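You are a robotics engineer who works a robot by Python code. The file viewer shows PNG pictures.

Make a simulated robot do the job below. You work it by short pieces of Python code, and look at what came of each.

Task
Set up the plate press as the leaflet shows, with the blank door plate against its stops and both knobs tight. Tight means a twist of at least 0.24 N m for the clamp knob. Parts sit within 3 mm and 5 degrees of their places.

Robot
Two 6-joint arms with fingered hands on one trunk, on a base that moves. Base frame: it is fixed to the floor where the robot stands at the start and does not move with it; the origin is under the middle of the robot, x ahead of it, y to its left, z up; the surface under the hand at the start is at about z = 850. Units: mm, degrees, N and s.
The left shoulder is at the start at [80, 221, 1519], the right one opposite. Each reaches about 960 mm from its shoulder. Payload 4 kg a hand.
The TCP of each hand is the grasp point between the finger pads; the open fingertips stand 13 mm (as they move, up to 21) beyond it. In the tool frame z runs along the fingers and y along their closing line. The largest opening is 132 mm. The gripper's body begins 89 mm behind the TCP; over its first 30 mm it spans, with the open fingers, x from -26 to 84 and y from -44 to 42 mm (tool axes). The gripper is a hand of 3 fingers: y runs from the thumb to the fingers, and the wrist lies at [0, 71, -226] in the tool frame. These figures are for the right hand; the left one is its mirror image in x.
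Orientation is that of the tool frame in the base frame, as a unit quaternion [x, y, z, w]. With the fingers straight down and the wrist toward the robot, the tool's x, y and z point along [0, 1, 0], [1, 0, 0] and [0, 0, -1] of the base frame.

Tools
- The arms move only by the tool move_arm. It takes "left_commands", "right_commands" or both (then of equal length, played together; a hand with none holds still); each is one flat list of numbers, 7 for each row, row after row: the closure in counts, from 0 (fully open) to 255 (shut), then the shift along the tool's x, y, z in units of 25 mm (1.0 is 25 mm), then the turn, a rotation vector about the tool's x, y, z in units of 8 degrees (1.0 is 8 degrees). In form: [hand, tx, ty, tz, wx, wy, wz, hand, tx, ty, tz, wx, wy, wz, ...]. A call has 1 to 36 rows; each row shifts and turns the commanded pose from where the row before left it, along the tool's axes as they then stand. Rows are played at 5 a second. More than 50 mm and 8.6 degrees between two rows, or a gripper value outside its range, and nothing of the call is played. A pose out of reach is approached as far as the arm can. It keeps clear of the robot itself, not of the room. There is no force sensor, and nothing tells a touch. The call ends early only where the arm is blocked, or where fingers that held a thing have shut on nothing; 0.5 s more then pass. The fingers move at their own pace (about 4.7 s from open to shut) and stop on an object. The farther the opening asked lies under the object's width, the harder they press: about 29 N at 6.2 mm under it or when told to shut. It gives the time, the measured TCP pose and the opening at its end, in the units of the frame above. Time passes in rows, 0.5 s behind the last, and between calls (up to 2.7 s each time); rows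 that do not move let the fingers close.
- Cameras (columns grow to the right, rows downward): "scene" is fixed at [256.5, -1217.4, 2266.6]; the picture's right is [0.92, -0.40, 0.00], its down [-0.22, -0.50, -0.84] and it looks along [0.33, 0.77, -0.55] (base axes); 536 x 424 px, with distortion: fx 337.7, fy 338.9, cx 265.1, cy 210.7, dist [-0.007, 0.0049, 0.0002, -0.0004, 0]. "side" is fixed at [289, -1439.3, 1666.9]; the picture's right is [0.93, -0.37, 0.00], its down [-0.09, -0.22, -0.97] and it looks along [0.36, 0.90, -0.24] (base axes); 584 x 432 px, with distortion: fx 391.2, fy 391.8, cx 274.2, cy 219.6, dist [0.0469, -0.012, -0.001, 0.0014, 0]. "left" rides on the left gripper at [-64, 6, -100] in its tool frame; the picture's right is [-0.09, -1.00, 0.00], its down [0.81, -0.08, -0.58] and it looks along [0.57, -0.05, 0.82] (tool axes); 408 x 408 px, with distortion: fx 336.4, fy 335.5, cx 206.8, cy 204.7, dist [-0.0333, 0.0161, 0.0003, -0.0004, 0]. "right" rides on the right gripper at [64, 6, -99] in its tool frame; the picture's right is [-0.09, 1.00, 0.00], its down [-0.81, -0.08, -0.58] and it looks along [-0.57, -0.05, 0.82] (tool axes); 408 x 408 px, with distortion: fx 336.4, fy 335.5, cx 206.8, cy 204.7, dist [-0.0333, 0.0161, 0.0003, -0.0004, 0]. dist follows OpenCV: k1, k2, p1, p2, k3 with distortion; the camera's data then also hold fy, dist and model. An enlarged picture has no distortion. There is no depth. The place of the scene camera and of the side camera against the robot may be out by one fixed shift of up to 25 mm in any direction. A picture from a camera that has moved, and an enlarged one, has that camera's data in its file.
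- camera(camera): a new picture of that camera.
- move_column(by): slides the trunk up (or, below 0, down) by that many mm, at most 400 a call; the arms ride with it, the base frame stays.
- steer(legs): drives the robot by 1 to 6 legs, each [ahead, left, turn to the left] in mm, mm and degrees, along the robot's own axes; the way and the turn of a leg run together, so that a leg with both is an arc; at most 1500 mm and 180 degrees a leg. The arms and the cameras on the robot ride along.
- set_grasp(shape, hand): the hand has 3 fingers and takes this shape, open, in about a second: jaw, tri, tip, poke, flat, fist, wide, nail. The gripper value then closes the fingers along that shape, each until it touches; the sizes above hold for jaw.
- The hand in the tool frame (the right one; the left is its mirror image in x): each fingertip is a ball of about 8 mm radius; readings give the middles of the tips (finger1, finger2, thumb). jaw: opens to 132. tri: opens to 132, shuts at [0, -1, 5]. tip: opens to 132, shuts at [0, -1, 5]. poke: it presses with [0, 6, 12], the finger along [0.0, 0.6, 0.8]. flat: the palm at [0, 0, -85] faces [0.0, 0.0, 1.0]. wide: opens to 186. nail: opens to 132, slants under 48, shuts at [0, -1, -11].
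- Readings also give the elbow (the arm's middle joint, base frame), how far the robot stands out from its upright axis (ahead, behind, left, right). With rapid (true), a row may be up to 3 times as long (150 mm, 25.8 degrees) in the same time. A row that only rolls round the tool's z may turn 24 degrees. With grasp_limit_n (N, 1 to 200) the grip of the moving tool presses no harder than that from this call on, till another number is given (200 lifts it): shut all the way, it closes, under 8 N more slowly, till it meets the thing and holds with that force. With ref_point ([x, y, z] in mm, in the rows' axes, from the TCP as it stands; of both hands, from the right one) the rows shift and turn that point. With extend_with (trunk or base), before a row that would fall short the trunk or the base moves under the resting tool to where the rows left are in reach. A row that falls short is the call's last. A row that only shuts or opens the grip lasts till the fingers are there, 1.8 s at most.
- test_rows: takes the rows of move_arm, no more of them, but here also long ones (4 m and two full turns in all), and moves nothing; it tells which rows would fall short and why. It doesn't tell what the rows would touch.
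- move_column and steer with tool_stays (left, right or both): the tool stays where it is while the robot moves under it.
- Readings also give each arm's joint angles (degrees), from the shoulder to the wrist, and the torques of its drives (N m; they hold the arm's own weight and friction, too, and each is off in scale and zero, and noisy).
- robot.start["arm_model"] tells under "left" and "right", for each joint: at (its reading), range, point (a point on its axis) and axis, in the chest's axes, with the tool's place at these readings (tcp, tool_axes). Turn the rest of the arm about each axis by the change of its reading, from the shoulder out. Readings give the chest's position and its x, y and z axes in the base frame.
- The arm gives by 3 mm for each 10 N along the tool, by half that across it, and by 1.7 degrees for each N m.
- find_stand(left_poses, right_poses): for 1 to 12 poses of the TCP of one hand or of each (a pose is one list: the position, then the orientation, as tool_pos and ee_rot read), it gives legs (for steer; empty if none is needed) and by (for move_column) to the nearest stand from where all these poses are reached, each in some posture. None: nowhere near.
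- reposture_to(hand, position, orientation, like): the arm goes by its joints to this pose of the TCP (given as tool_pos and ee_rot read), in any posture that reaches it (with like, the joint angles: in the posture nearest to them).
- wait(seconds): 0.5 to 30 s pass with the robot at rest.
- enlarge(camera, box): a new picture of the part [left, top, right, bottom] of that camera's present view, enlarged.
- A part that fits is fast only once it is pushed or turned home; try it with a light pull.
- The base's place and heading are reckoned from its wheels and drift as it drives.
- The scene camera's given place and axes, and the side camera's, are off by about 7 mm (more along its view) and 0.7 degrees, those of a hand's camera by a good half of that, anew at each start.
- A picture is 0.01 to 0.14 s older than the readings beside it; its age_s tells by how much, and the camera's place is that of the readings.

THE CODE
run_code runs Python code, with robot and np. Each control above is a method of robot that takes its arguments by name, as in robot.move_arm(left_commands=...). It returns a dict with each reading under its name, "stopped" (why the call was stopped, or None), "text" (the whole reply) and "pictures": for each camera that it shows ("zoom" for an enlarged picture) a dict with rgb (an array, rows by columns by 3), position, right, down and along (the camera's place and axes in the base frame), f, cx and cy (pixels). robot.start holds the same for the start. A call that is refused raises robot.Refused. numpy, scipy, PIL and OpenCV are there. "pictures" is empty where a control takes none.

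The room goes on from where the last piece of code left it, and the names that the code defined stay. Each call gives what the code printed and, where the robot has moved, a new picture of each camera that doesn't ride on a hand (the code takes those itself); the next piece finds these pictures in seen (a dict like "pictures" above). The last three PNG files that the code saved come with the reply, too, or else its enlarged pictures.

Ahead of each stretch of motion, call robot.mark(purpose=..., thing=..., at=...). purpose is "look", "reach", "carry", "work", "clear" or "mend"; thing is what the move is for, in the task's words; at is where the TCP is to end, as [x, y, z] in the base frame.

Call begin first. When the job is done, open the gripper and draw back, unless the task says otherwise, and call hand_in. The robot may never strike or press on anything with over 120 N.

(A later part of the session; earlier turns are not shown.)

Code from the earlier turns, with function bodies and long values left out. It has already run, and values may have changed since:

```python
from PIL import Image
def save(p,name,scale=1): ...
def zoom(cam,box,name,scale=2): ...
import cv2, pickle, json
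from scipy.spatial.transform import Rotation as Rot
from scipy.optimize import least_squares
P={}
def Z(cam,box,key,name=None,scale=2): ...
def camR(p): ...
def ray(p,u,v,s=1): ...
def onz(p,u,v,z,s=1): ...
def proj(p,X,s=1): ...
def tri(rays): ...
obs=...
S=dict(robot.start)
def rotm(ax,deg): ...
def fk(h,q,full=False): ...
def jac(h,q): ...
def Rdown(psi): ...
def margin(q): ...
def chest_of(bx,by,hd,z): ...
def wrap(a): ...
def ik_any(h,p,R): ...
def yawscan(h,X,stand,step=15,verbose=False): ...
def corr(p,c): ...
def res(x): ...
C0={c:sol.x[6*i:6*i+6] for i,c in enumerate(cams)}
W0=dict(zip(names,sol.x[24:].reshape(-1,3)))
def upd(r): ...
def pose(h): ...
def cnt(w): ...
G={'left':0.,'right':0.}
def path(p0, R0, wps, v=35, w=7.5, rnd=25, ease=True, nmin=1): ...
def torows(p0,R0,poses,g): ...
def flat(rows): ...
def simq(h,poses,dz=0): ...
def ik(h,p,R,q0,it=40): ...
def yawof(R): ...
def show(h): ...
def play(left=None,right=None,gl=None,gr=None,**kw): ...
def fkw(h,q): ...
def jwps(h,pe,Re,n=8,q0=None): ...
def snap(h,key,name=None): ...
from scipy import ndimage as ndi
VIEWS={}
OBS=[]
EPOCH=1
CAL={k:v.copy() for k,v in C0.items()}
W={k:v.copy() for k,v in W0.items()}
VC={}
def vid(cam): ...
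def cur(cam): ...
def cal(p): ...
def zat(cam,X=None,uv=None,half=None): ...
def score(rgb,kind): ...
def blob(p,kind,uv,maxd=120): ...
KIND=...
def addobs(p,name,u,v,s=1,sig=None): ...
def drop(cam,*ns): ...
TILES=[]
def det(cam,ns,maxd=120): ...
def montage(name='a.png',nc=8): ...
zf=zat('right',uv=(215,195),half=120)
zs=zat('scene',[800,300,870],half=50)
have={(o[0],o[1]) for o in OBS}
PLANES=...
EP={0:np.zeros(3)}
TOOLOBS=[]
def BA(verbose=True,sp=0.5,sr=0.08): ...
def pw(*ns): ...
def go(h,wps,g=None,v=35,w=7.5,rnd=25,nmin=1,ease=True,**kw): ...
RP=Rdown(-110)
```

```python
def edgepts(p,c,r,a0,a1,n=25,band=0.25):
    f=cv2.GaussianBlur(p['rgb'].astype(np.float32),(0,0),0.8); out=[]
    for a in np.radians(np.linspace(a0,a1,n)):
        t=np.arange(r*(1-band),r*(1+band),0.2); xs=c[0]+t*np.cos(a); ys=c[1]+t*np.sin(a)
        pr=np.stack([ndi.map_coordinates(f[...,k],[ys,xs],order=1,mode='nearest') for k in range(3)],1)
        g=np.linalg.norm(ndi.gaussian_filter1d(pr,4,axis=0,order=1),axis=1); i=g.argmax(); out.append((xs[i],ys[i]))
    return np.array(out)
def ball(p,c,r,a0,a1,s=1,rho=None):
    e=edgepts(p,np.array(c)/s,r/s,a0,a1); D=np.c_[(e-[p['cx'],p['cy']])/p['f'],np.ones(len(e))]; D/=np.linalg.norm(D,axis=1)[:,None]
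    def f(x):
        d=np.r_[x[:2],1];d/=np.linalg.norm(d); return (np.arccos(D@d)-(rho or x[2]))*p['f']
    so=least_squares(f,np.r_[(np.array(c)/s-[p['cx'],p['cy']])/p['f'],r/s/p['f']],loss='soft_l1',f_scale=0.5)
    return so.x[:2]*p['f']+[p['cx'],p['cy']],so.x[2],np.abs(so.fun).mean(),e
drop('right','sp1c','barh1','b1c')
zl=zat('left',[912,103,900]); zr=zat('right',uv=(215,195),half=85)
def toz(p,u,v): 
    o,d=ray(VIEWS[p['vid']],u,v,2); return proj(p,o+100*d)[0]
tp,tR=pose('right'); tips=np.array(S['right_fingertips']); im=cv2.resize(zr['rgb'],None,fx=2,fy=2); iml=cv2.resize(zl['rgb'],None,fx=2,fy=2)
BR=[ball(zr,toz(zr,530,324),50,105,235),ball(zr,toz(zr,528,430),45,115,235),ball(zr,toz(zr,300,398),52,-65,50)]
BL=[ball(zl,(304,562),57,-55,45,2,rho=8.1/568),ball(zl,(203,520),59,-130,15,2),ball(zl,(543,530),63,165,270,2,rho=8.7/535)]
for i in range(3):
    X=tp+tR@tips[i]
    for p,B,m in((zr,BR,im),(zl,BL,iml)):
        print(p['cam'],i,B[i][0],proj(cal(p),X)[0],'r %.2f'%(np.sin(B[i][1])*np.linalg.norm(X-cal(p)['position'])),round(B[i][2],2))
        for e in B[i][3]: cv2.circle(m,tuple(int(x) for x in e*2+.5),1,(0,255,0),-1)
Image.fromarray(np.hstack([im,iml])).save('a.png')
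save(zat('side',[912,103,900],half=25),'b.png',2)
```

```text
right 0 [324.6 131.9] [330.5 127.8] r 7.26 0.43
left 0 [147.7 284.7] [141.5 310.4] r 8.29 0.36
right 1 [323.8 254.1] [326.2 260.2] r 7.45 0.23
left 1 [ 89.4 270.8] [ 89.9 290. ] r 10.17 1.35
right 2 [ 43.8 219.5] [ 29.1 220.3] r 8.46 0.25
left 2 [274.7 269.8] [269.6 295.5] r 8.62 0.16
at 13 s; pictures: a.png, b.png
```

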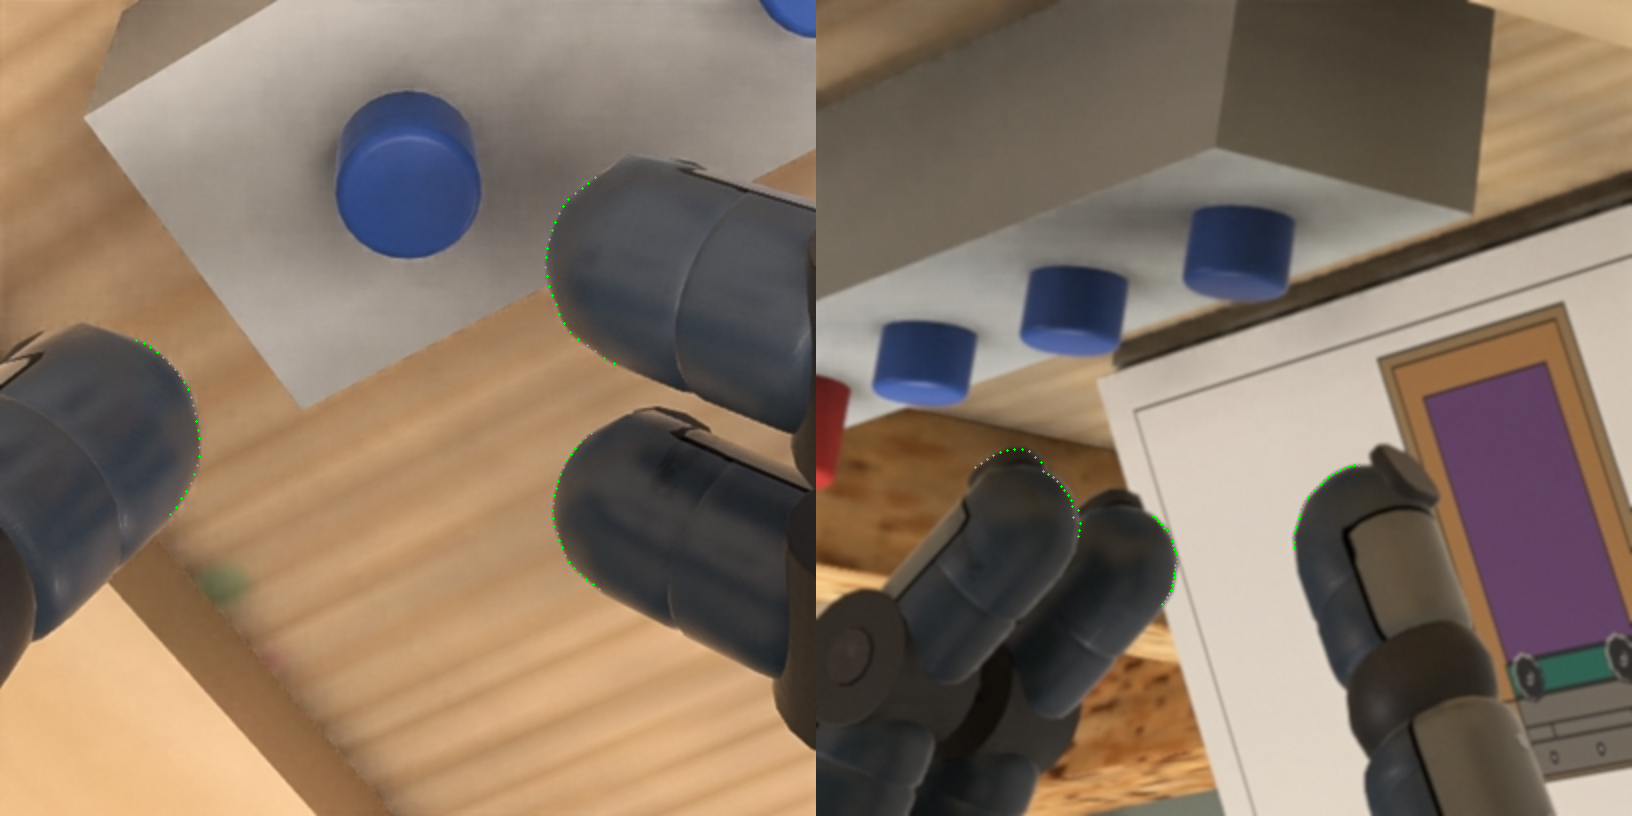

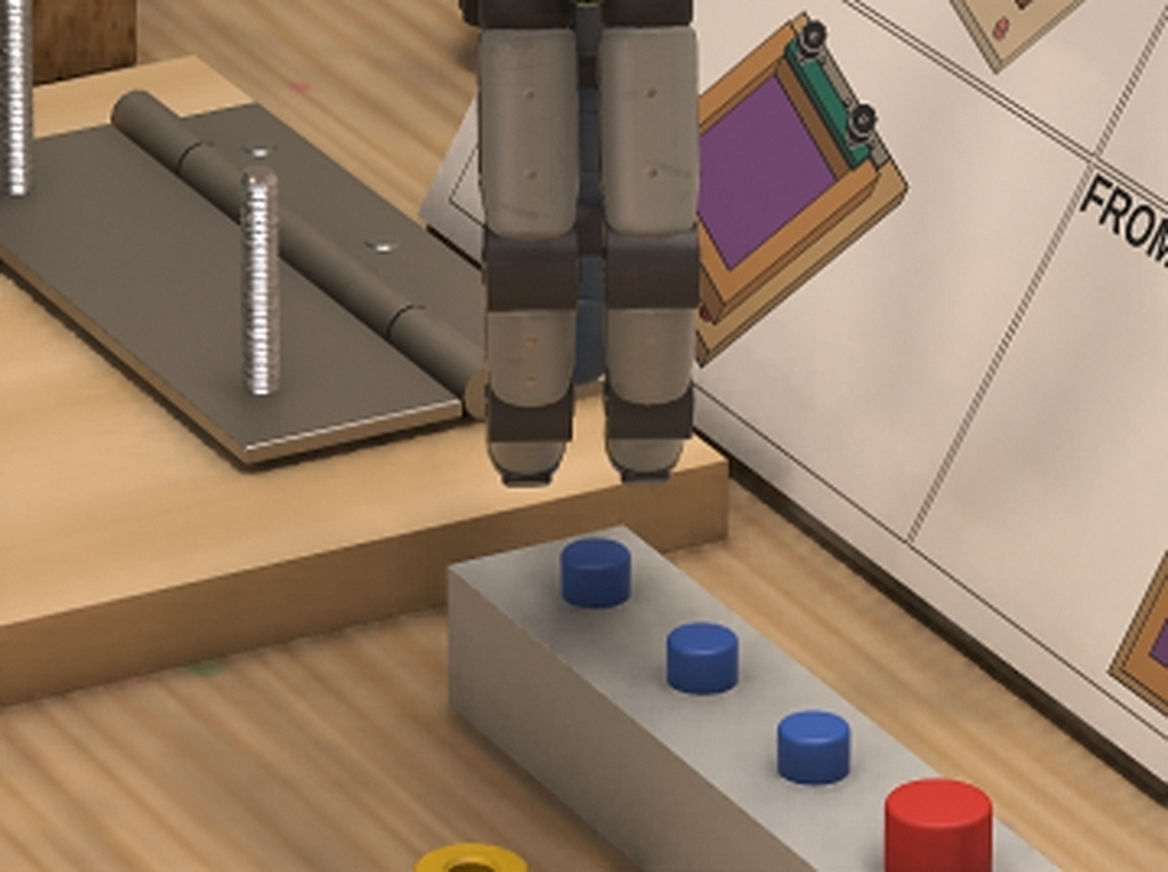

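```python
PRI={}
src=open('/dev/null').read()
def BA(verbose=True,sp=0.5,sr=0.08):
    cams=['scene','side','left','right']; vs=sorted({o[0] for o in OBS}); hv=[v for v in vs if '@' in v]; ns=sorted({o[1] for o in OBS if o[1] not in PRI}); ts=sorted(PRI)
    eps=sorted({VIEWS[v]['epoch'] for v in hv}-{EPOCH})
    vi=np.array([vs.index(o[0]) for o in OBS]); ni=np.array([(ns+ts).index(o[1]) for o in OBS]); xy=np.array([o[2:4] for o in OBS]); sg=np.array([o[4] for o in OBS])
    Rv=np.array([camR(VIEWS[v]) for v in vs]); pv=np.array([VIEWS[v]['position'] for v in vs]); ci=np.array([cams.index(VIEWS[v]['cam']) for v in vs])
    hi=np.array([vs.index(v) for v in hv]); ei=np.array([eps.index(VIEWS[v]['epoch'])+1 if('@' in v and VIEWS[v]['epoch'] in eps) else 0 for v in vs])
    ti=np.array([vs.index(PRI[t][0]) for t in ts]); tl=np.array([PRI[t][1] for t in ts])
    pls=[[ns.index(k) for k in ks if k in ns] for ks in PLANES.values()]
    a=24;b=a+6*len(hv);c=b+3*len(eps); ctr=np.array([800,200,0.])
    def f(x):
        C=x[:a].reshape(4,6);V=np.zeros((len(vs),6));V[hi]=x[a:b].reshape(-1,6);E=np.vstack([np.zeros(3),x[b:c].reshape(-1,3)]);X=x[c:].reshape(-1,3)
        p=pv+np.einsum('nij,nj->ni',Rv,V[:,:3]);R=Rv@Rot.from_rotvec(np.radians(V[:,3:])).as_matrix()
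        Re=Rot.from_rotvec(np.radians(E[ei,2:3])*[0,0,1]).as_matrix(); p=np.einsum('nij,nj->ni',Re,p-ctr)+ctr+E[ei]*[1,1,0]; R=Re@R
        X=np.vstack([X,p[ti]+np.einsum('nij,nj->ni',R[ti],tl)])
        p=p+np.einsum('nij,nj->ni',R,C[ci,:3]);R=R@Rot.from_rotvec(np.radians(C[ci,3:])).as_matrix()
        d=np.einsum('nji,nj->ni',R[vi],X[ni]-p[vi]); r=(d[:,:2]/d[:,2:]-xy)/sg[:,None]
        r=r/(1+(r/3)**2)**0.25
        out=[r.ravel(),(C[:2]/[20,20,20,1,1,1]).ravel(),(C[2:]/[2.5,2.5,3.5,.3,.3,.3]).ravel(),(V[hi]/[sp,sp,sp,sr,sr,sr]).ravel(),(E[1:]/[15,15,1]).ravel()]
        out+=[(X[k,2]-X[k,2].mean())/0.1 for k in pls if len(k)>1]; out.append([(X[pls[0],2].mean()-850)/5])
        return np.concatenate(out)
    x0=np.concatenate([CAL[k] for k in cams]+[VC.get(v,np.zeros(6)) for v in hv]+[EP.get(e,np.zeros(3)) for e in eps]+[W[n] for n in ns])
    s=least_squares(f,x0,method='lm',ftol=1e-5); x=s.x
    for i,k in enumerate(cams): CAL[k]=x[6*i:6*i+6].copy()
    for i,v in enumerate(hv): VC[v]=x[a+6*i:a+6*i+6].copy()
    for i,e in enumerate(eps): EP[e]=x[b+3*i:b+3*i+3].copy()
    for i,n in enumerate(ns): W[n]=x[c+3*i:c+3*i+3].copy()
    r=s.fun[:2*len(OBS)].reshape(-1,2)
    if verbose:
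        print('rms %.2f'%np.sqrt((r**2).mean()),'bad',[(o[0],o[1],np.round(e,1).tolist()) for o,e in zip(OBS,r) if np.abs(e).max()>2.5])
        print({k:np.round(v,2).tolist() for k,v in CAL.items()},EP)
        print({v:np.round(VC[v],2).tolist() for v in sorted(hv,key=lambda v:float(v.split('@')[1]))[-3:]})
def nominal(h):
    vs=[v for v in VIEWS.values() if v['cam']==h and 'tp' in v]
    ts=[v['tp'][1].T@(v['position']-v['tp'][0]) for v in vs]+([[65.3,7,-99.1],[62.7,7.3,-99.1]] if h=='right' else [[-64.4,6.4,-97.8],[-64.9,5.6,-97.9]])
    return np.array(ts),Rot.from_matrix([v['tp'][1].T@camR(v) for v in vs]).mean().as_matrix()
print(nominal('right')[0],nominal('left')[0])
NOM={'right':(np.array([64,6.1,-99.3]),Rot.from_matrix([[-0.0928,-0.8137,-0.5738],[0.9957,-0.0757,-0.0537],[0,-0.5763,0.8172]]).as_matrix()),
     'left':(np.array([-64,6.1,-99.3]),Rot.from_matrix([[-0.0928,0.8137,0.5738],[-0.9957,-0.0757,-0.0537],[0,-0.5763,0.8172]]).as_matrix())}
def tipmark(h,i):
    n='tip%d_%s'%(i,vid(h)); cur(h); t,R=NOM[h]; PRI[n]=(vid(h),R.T@(np.array(S[h+'_fingertips'][i])-t)); return n
rr=[8.1,8.1,8.8]; arcs=[(150,215),(150,215),(-35,30)]
for i in range(3):
    n=tipmark('right',i); d=np.linalg.norm(PRI[n][1]-CAL['right'][:3])
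    b=ball(zr,BR[i][0],BR[i][1]*zr['f'],*arcs[i],rho=rr[i]/d); addobs(zr,n,*b[0],sig=0.004); print(b[:3])
BL[1]=ball(zl,(203,520),59,-55,15,2,rho=8.1/555); print(BL[1][:3])
for i in range(3): addobs(zl,tipmark('right',i),*BL[i][0],sig=0.0007)
zsd=zat('side',[912,103,900],half=25); addobs(zsd,tipmark('right',0),646,445,2,0.0005); addobs(zsd,tipmark('right',1),526,447,2,0.0005)
b=ball(zr,(408,186),72,-10,190,2); print(b[:3]); 
addobs(zr,'b1c',408,174.2,2)
W['hoA']=np.array([890,122,880.]);W['hoB']=np.array([928,126,880.]);PLANES['ho']=['hoA','hoB']
addobs(zr,'hoA',303,409,2,.001);addobs(zr,'hoB',84,118,2,.001);addobs(zl,'hoA',401,148,2);addobs(zl,'hoB',657,213,2);addobs(zsd,'hoA',450,566,2,.0003);addobs(zsd,'hoB',625,526,2,.0003)
BA(); pw('hRL','hRR','hB1','hB2','hB3','b1c','b2c','b3c','r1c','r2c','sp1c','spot','stL_top','stR_top','hoA','hoB','stR_bot','fhR','barh2','pl2')
print('head r',np.sin(b[1])*np.linalg.norm(W['b1c']+[0,0,4]-cal(zr)['position']))
def tpose(h):
    v=cur(h); q=corr(v,VC.get(v['vid'],np.zeros(6))); t,R=NOM[h]; Rt=camR(q)@R.T; return q['position']-Rt@t,Rt
print(tpose('right')[0],pose('right')[0])
```

```text
[[  65.9    5.1 -100. ]
 [  64.4    7.6  -99. ]
 [  65.3    7.   -99.1]
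 [  62.7    7.3  -99.1]] [[-64.3   6.2 -98.6]
 [-63.3   5.6 -97.9]
 [-64.4   6.4 -97.8]
 [-64.9   5.6 -97.9]]
(array([330.9, 130.7]), np.float64(0.0625947109983931), np.float64(0.40144175887559636))
(array([328.1, 254.6]), np.float64(0.057769167126502874), np.float64(0.31661609088911286))
(array([ 41.2, 219.8]), np.float64(0.06840085770716323), np.float64(0.2313378603149815))
(array([ 98.5, 268.7]), np.float64(0.014900494999494899), np.float64(0.5298956175019187))
(array([203.7,  92.6]), np.float64(0.04479801059265217), np.float64(0.3447657452492908))
rms 0.51 bad []
{'scene': [-4.46, 1.17, -14.73, 0.17, 0.08, 0.14], 'side': [-9.65, 0.07, -1.0, 0.2, -0.42, 0.43], 'left': [-5.72, 2.05, -8.93, 0.16, -0.01, -0.16], 'right': [-1.19, -3.99, -3.82, -0.1, 0.17, -0.31]} {0: array([ 3.8,  1. , -0. ])}
{'right@10.8': [0.83, 0.22, 0.53, 0.02, 0.1, 0.0], 'left@12.7': [-0.1, -0.01, -0.07, -0.01, -0.02, 0.02], 'right@12.7': [-0.7, -0.19, -0.03, -0.06, -0.09, 0.01]}
hRL [645.4 346.3 868.2]; hRR [663.3 177.4 868.1]; hB1 [756.4 349.8 868.2]; hB2 [794.4 316.7 868.2]; hB3 [802.9 236.9 868.1]; b1c [913.4  97.5 884.5]; b2c [917.5  54.9 884.5]; b3c [922.1  12.  884.5]; r1c [926.7 -34.4 887.2]; r2c [931.8 -84.1 887.2]; sp1c [862.6  38.5 854.3]; spot [ 655.  -120.4  850.4]; stL_top [878.1 344.8 922.1]; stR_top [891.  226.3 922.1]; hoA [890.9 120.1 879.9]; hoB [930.2 124.3 879.9]; stR_bot [891.3 228.2 872.6]; fhR [925.4 505.1 874.3]; barh2 [776.6 -86.4 858.1]; pl2 [688.6 -72.4 860.5]
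head r 6.851599075845818
[912.  101.3 925.9] [911.4 102.2 926.4]
at 13 s; pictures: 109_zoom.png
```

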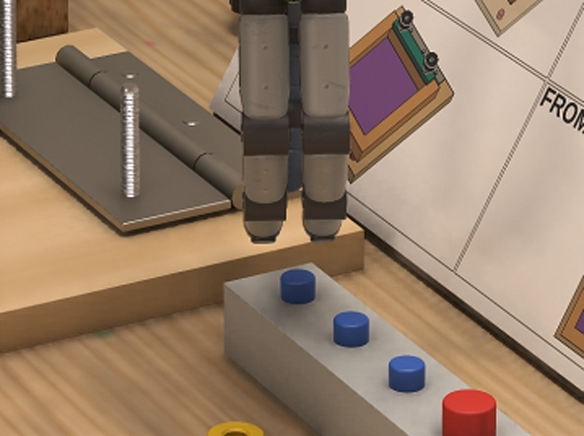

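```python
def rel(h,ds,**kw):
    p,R=pose(h); return go(h,[(p+np.array(d,float),None) for d in ds],**kw)
def grip(h,c,n=1,**kw):
    G[h]=c; r=upd(robot.move_arm(**{h+'_commands':[float(c),0,0,0,0,0,0]*n},**kw)); show(h); return r
def views(X,cams=('right','left'),name='a.png',halves=None):
    ims=[];out={}
    for c in cams:
        hf=(halves or {}).get(c,{'right':85,'left':34,'side':25,'scene':25}[c]); p=zat(c,X,half=hf)
        if p is None: print(c,'does not see it'); continue
        out[c]=p; im=cv2.resize(p['rgb'],None,fx=2,fy=2,interpolation=cv2.INTER_CUBIC); ims.append(im)
    for im,n in zip(ims,'abc'): Image.fromarray(im).save(n+'.png')
    return out
tgt=W['b1c']-2.7*RP[:,1]; tgt[2]=894; d=tgt-tpose('right')[0]
robot.mark(purpose='reach',thing='blue stop pin',at=tgt.tolist())
rel('right',[[d[0],d[1],d[2]+15],d],v=10)
V=views(W['b1c'],('right','left','side'))
print(tpose('right')[0],tgt)
```

```text
right t 14.5 p [914.6 101.2 894.8] yaw -109.9 lean [0.0, -0.0] w 28.1 tips [[11.6, 22.3, 4.5], [-12.1, 22.0, 4.7], [0.3, -22.2, 4.8]] 
   q [1.2, 9.4, 0.0, 70.0, 39.8, -66.2, 102.1] tq [2.4, 17.08, 0.62, 7.36, 0.63, 0.15, 0.28] chest [362.6, 212.8, 1584.6]
[914.6 100.5 894.2] [914.3 100.  894. ]
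at 15 s; pictures: scene, side, a.png, b.png, c.png
```

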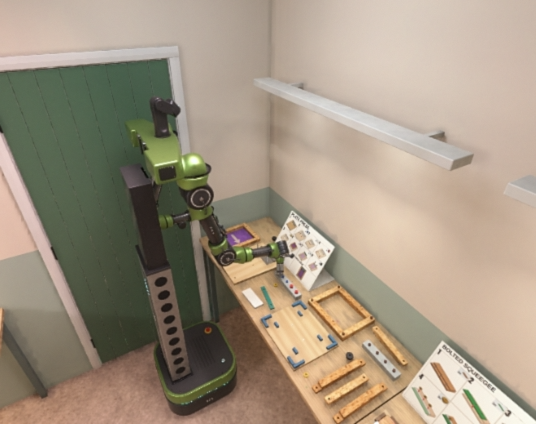

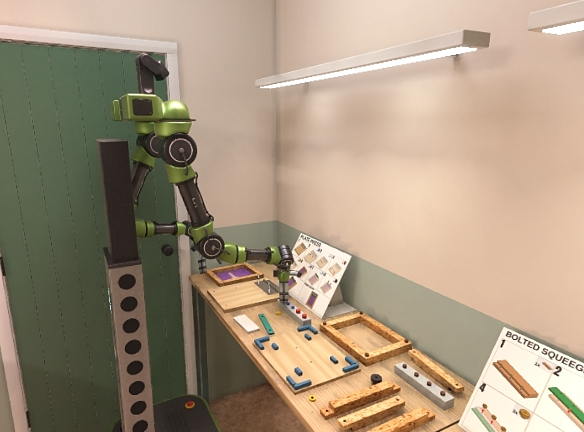

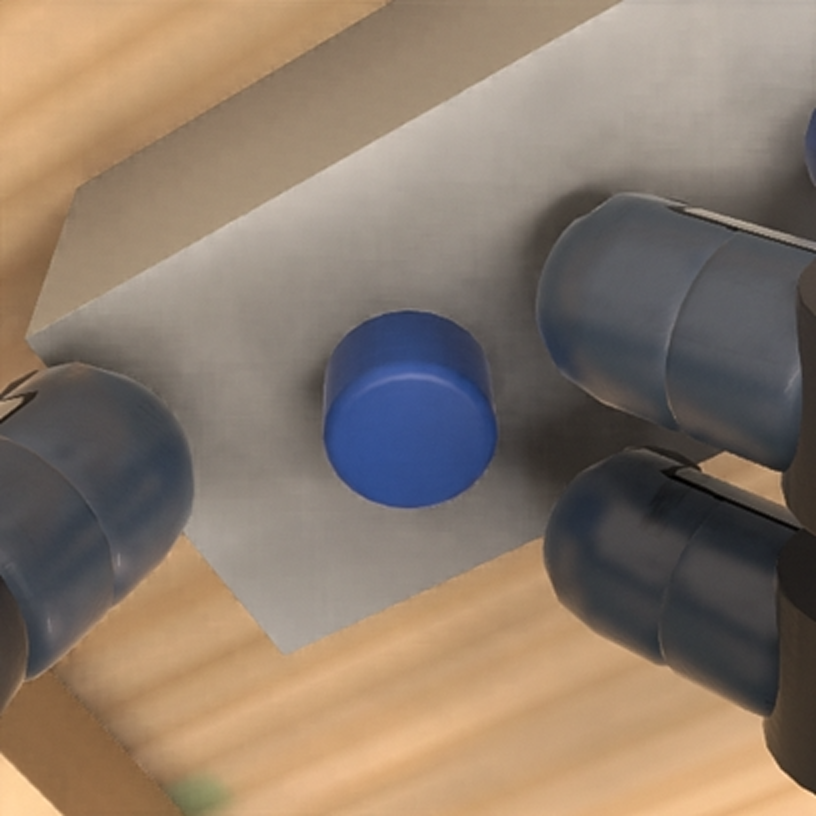

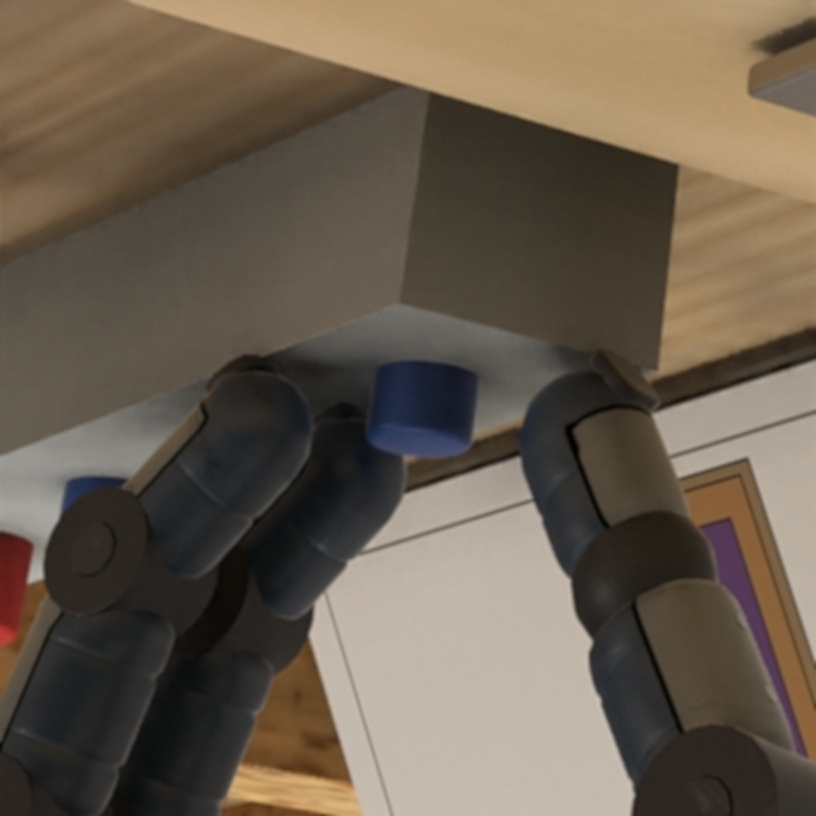

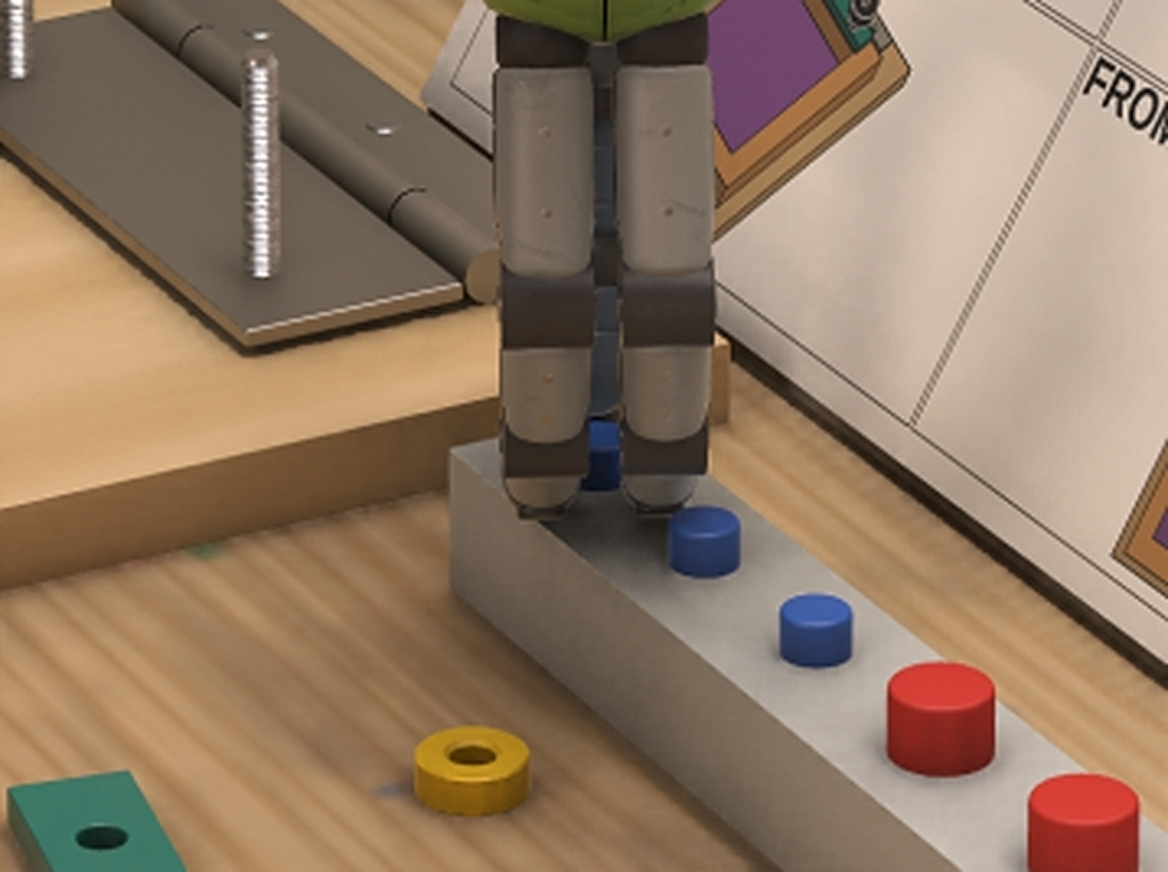

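```python
r=upd(robot.move_arm(right_commands=[cnt(16),0,0,0,0,0,0, cnt(16),0,0,1.2/25,0,0,0, 255,0,0,0,0,0,0],grasp_limit_n=12)); G['right']=255; show('right'); print(r['text'][-300:])
V=views(W['b1c'],('right','left'))
print(tpose('right')[0])
```

```text
right t 16.6 p [913.9 101.1 892.8] yaw -110.0 lean [0.11, -0.02] w 11.0 tips [[12.6, 8.6, 4.0], [-12.8, 9.9, 4.9], [-0.1, -9.9, 1.9]] 
   q [1.1, 9.4, 0.0, 69.7, 39.8, -66.0, 102.0] tq [2.81, 19.45, 0.64, 6.46, 0.65, 0.15, 0.19] chest [362.8, 212.8, 1584.6]
allow a turn about the tool's z of: [50.0, -290.0]
trunk travel left (down, up): [-837.0, 3.0]
robot x, y, heading: [362.2, 211.1, 5.5]
stands out: [621.0, 290.0, 334.0, 294.0]
chest position: [362.8, 212.8, 1584.6]
chest axes: [[0.9952, 0.0974, -0.001], [-0.0974, 0.9952, 0.0], [0.001, 0.0001, 1.0]]
[914.7  99.9 893.4]
at 17 s; pictures: scene, side, a.png, b.png
```

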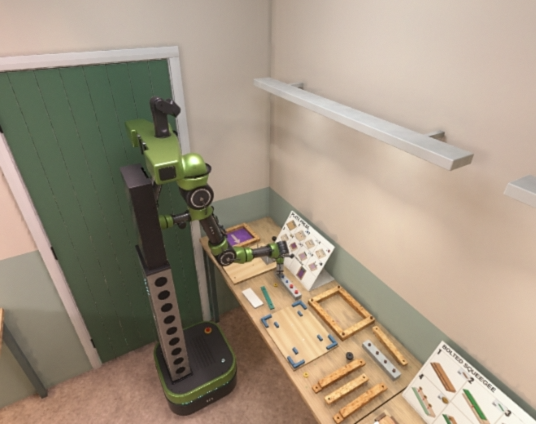

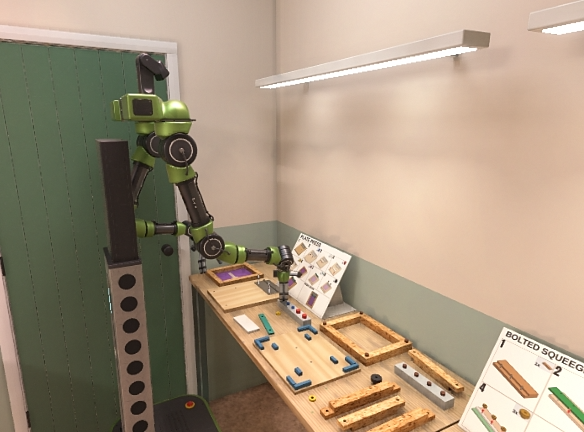

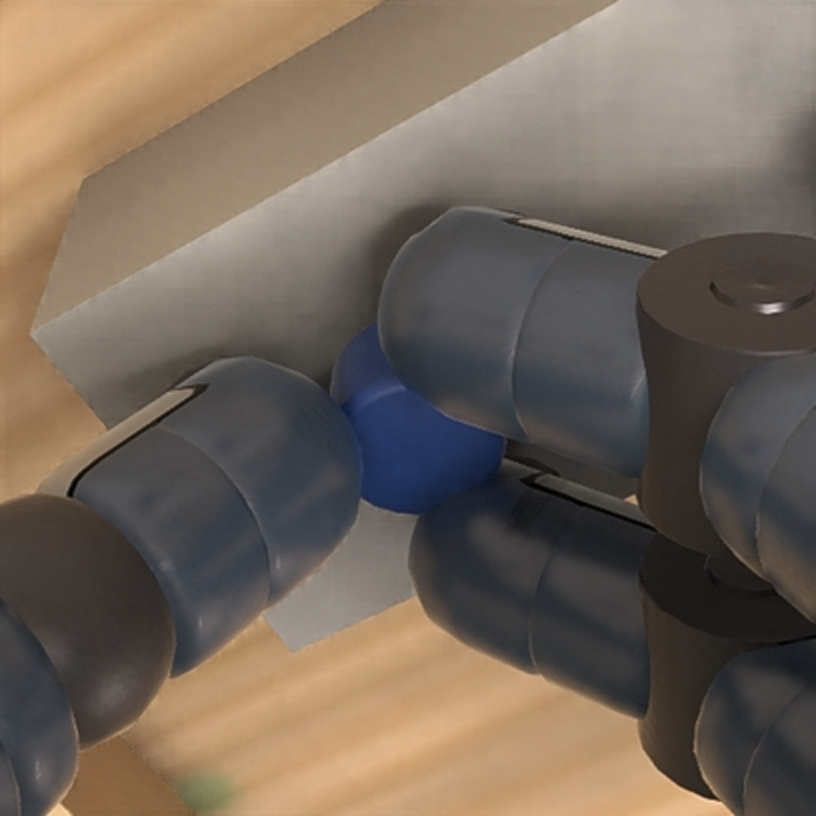

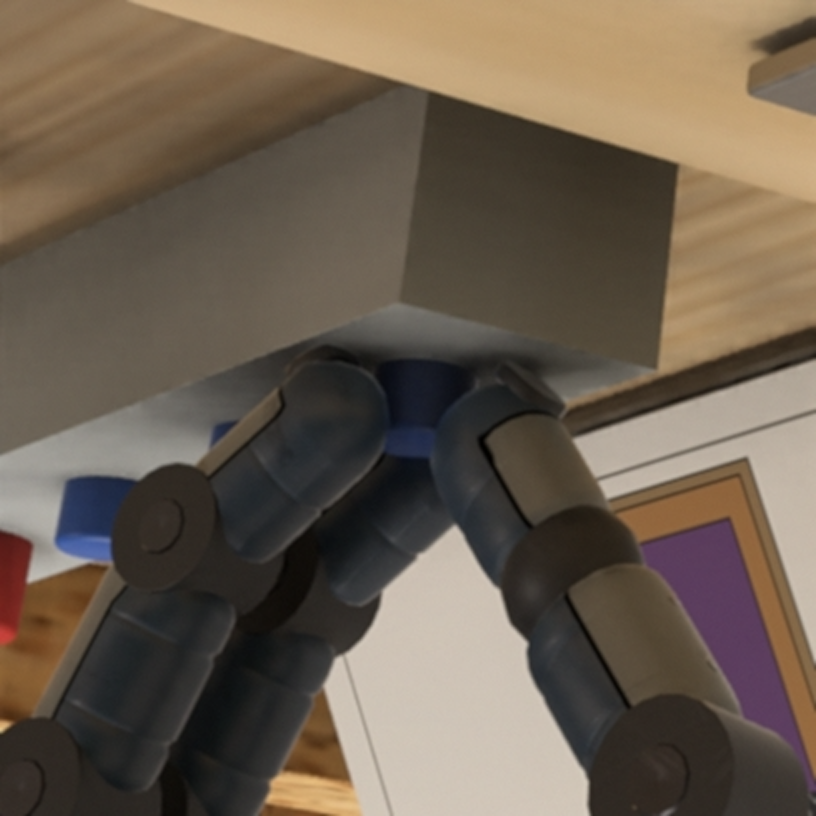

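```python
print(r['text'])
robot.mark(purpose='carry',thing='blue stop pin',at=(W['hB1']-3*RP[:,1]+[0,0,14]).tolist())
rel('right',[[0,0,8]],v=4)
V=views(W['b1c']+[0,0,8],('right','left','side'))
print(tpose('right')[0])
```

```text
time: 16.6
left_tool_pos: [666.0, 475.7, 951.1]
left_ee_rot: [0.898, -0.404, 0.16, 0.071]
left_gripper_width: 131.8
left_shape: jaw
left_fingertips: [[-11.5, 73.8, 4.7], [11.9, 74.3, 4.8], [0.2, -75.0, 3.7]]
left_joint angles: [12.2, -34.8, 0.0, 115.7, -1.7, -36.9, -147.8]
left_joint torques: [-1.47, 0.24, -0.8, 7.35, -0.03, 0.8, 0.15]
left_elbow: [243.9, 385.8, 1256.0]
right_tool_pos: [913.9, 101.1, 892.8]
right_ee_rot: [0.985, -0.174, 0.001, 0.0]
right_gripper_width: 11.0
right_shape: tri
right_fingertips: [[12.6, 8.6, 4.0], [-12.8, 9.9, 4.9], [-0.1, -9.9, 1.9]]
right_joint angles: [1.1, 9.4, 0.0, 69.7, 39.8, -66.0, 102.0]
right_joint torques: [2.81, 19.45, 0.64, 6.46, 0.65, 0.15, 0.19]
right_elbow: [559.8, 8.3, 1219.8]
right joints allow a turn about the tool's z of: [50.0, -290.0]
trunk travel left (down, up): [-837.0, 3.0]
robot x, y, heading: [362.2, 211.1, 5.5]
stands out: [621.0, 290.0, 334.0, 294.0]
chest position: [362.8, 212.8, 1584.6]
chest axes: [[0.9952, 0.0974, -0.001], [-0.0974, 0.9952, 0.0], [0.001, 0.0001, 1.0]]
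right t 17.8 p [914.1  99.9 900.3] yaw -110.0 lean [0.23, -0.04] w 8.1 tips [[12.6, 8.6, 4.0], [-12.3, 9.0, 4.3], [0.0, -9.0, 1.8]] 
   q [1.2, 8.9, 0.0, 71.8, 39.4, -67.2, 103.0] tq [3.32, 16.54, 0.48, 8.32, 0.51, -0.16, 0.25] chest [363.1, 212.9, 1584.6]
[913.2 100.  900.4]
at 18 s; pictures: scene, side, a.png, b.png, c.png
```

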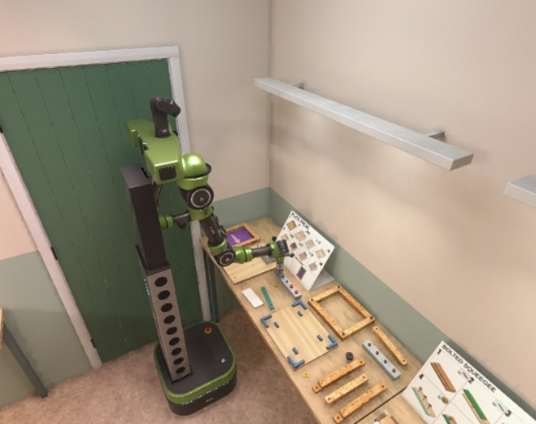

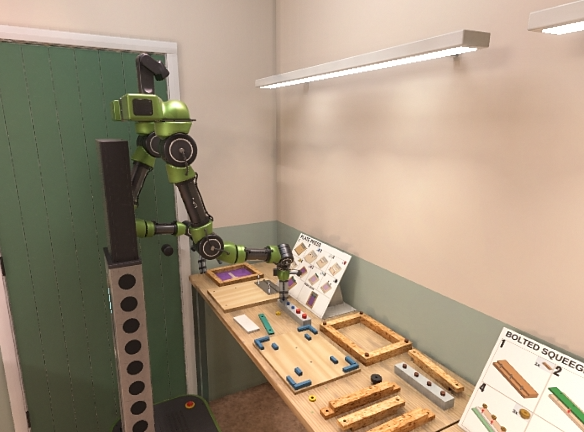

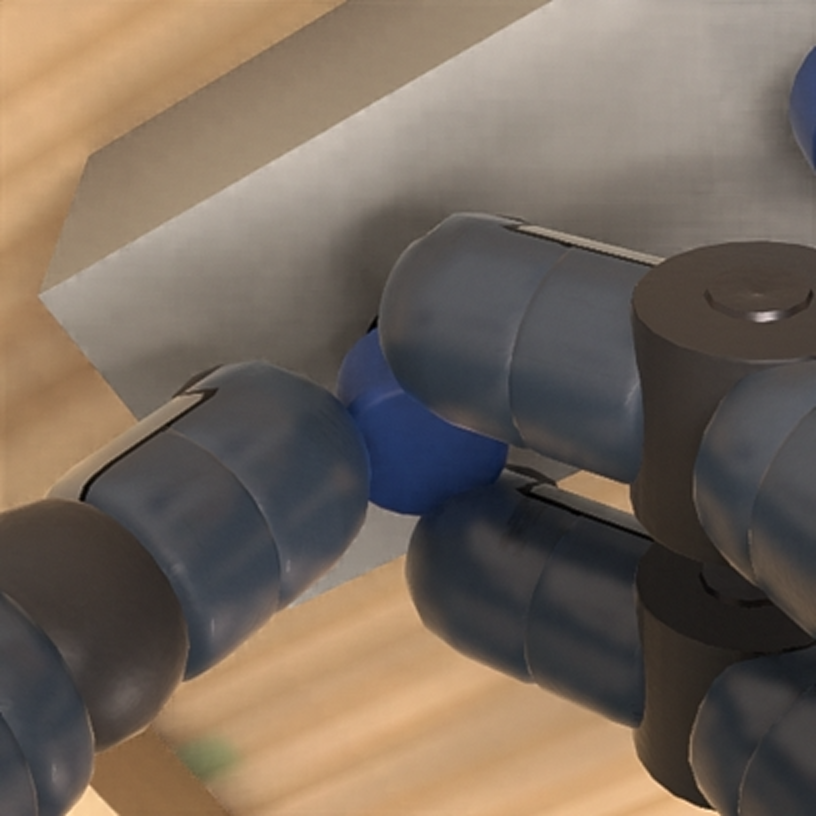

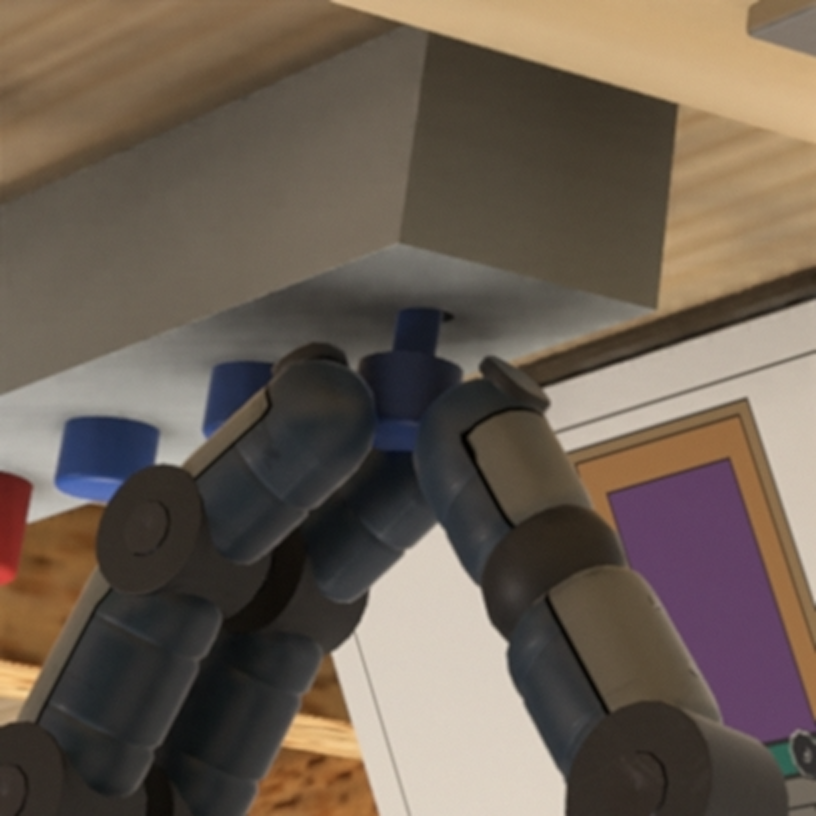

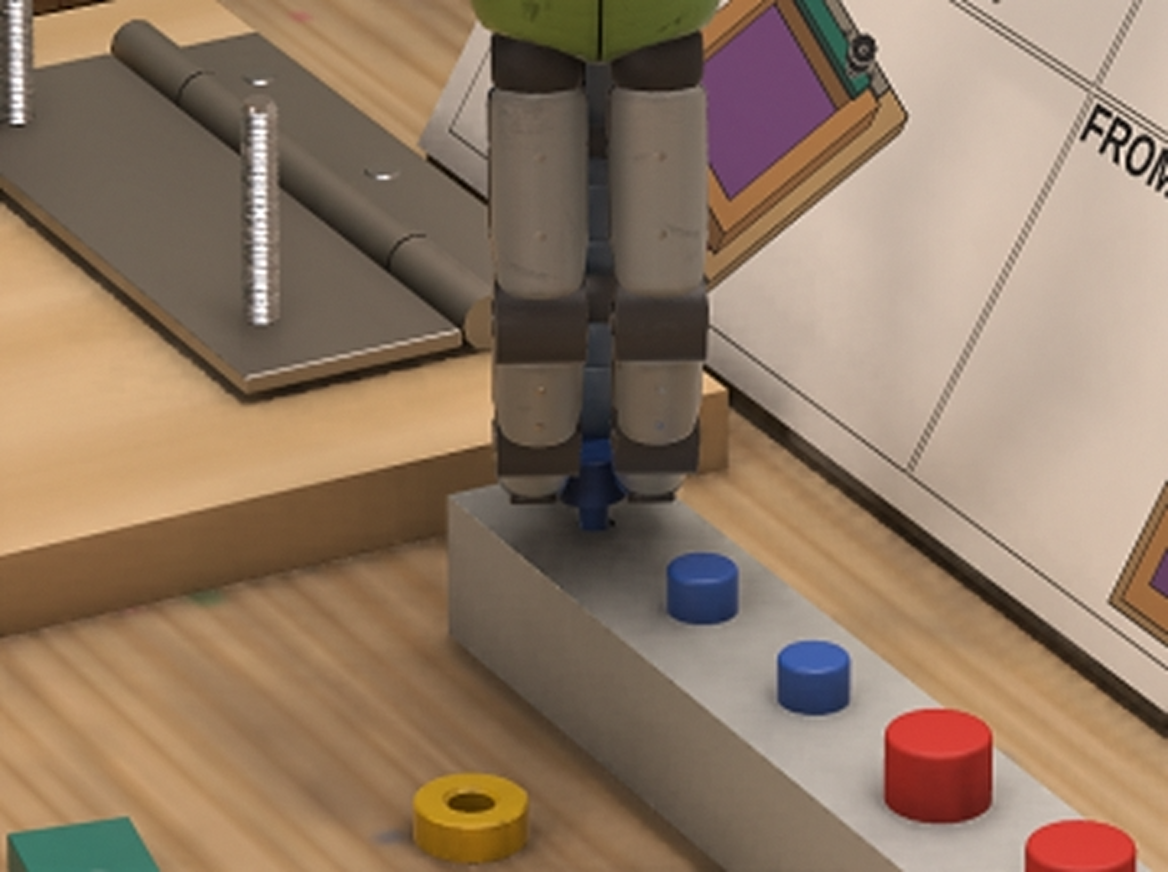

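```python
p,R=pose('right'); t=W['hB1']-3.3*RP[:,1]
go('right',[([p[0],p[1],938],None),([t[0]+15,t[1]-25,930],None),([t[0],t[1],910],None)],v=[12,35,15],rnd=18)
V=views(pose('right')[0]+3.3*RP[:,1]+[0,0,-25],('right','left','side'))
print(tpose('right')[0])
```

```text
right t 21.3 p [756.7 355.  911.1] yaw -110.0 lean [0.09, -0.13] w 8.1 tips [[12.6, 8.6, 4.0], [-12.3, 9.0, 4.3], [0.0, -9.0, 1.8]] 
   q [-41.1, 2.9, 0.0, 80.7, 19.9, -47.8, 148.1] tq [2.41, 16.31, 0.57, 8.04, 0.52, 0.74, 0.16] chest [360.9, 213.1, 1584.1]
[758.  353.4 910.7]
at 21 s; pictures: scene, side, a.png, b.png, c.png
```

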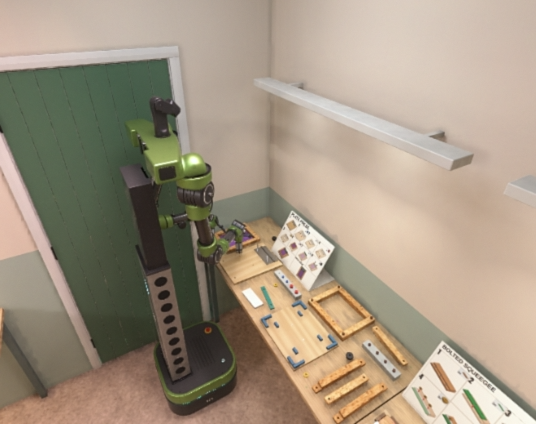

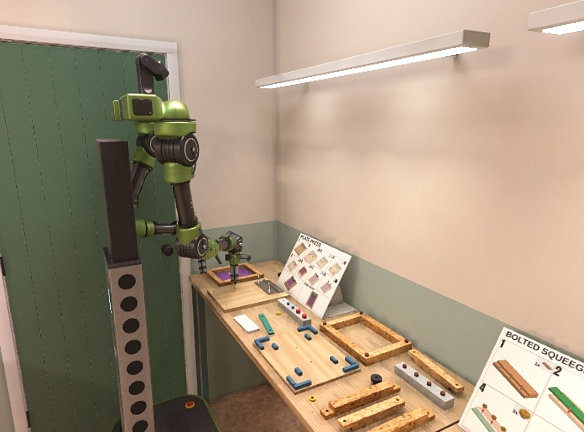

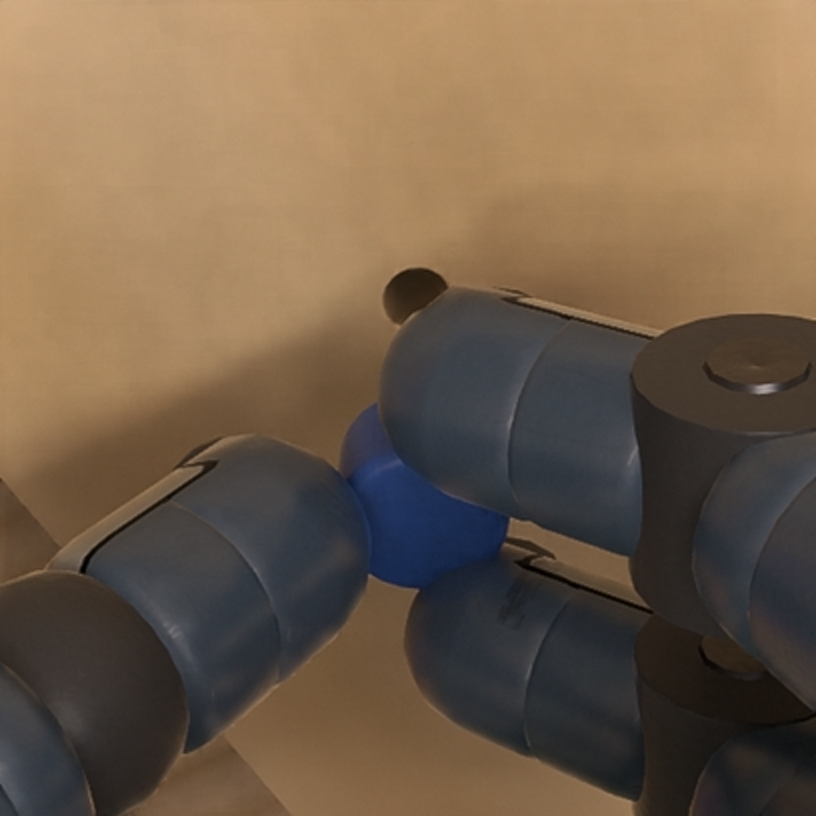

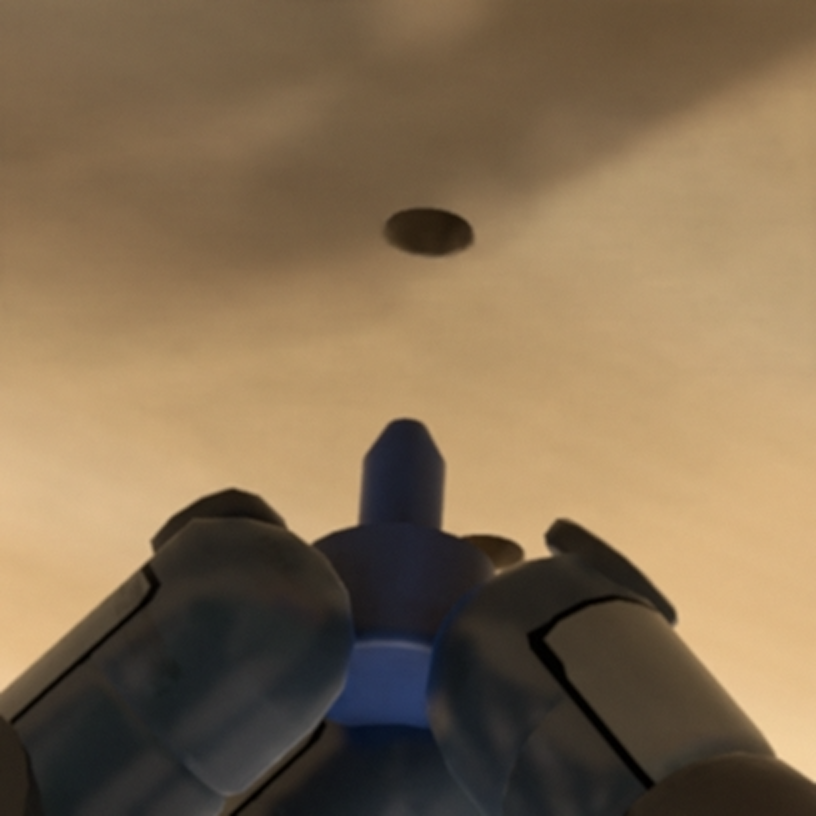

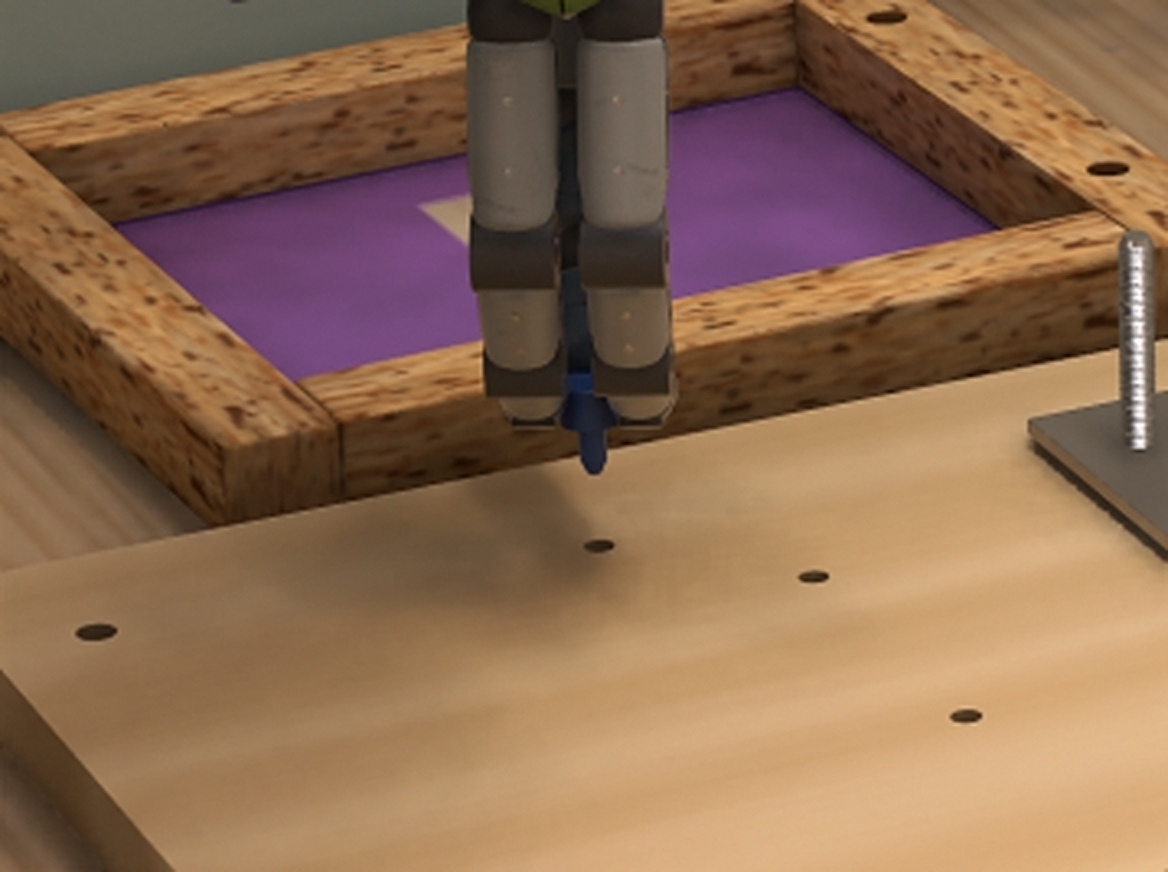

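```python
def T2(V,s=2,**uv):
    X,e=tri([ray(cal(V[c]),*p,s) for c,p in uv.items()]); return X,np.round(e,2)
tip=T2(V,left=(405,431),side=(593,470)); hole=T2(V,left=(429,231),side=(599,545)); 
print(tip,hole,hole[0]-tip[0]); print(onz(cal(V['right']),416,297,868.2,2))
top=T2(V,left=(392,685),right=(422,511)); print(top)
tp,tR=tpose('right'); print('tip in tool',tR.T@(tip[0]-tp),'top',tR.T@(top[0]-tp))
print(proj(cal(V['left']),[tip[0],tip[0]+[0,0,10],tip[0]+[0,0,21],tip[0]-[0,0,16]],2))
```

```text
(array([756.1, 350. , 886.1]), array([0.5, 0.5])) (array([756.8, 349.9, 868.6]), array([0.5, 0.5])) [  0.7  -0.1 -17.4]
[757.6 349.8 868.2]
(array([757.5, 350.1, 906.1]), array([0.1, 0.1]))
tip in tool [-0.8  3.8 24.6] top [0.6 3.3 4.6]
[[401.4 425.5]
 [390.3 549.1]
 [377.6 691. ]
 [418.2 237.5]]
at 21 s; pictures: none, as the robot has not moved
```

```python
rel('right',[[0.7,0,-10],[0.7,0,-21]],v=6)
V=views(W['hB1']+[0,0,8],('left','side'))
print(tpose('right')[0])
```

```text
right t 22.7 p [758.3 352.4 890.6] yaw -110.0 lean [0.23, -0.04] w 8.1 tips [[12.6, 8.6, 4.0], [-12.3, 9.0, 4.3], [0.0, -9.0, 1.8]] 
   q [-41.0, 3.9, 0.0, 76.2, 21.2, -44.4, 146.2] tq [2.64, 16.62, 0.66, 8.12, 0.53, 0.69, 0.25] chest [361.0, 212.9, 1584.1]
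[758.3 354.  889.5]
at 23 s; pictures: scene, side, a.png, b.png
```

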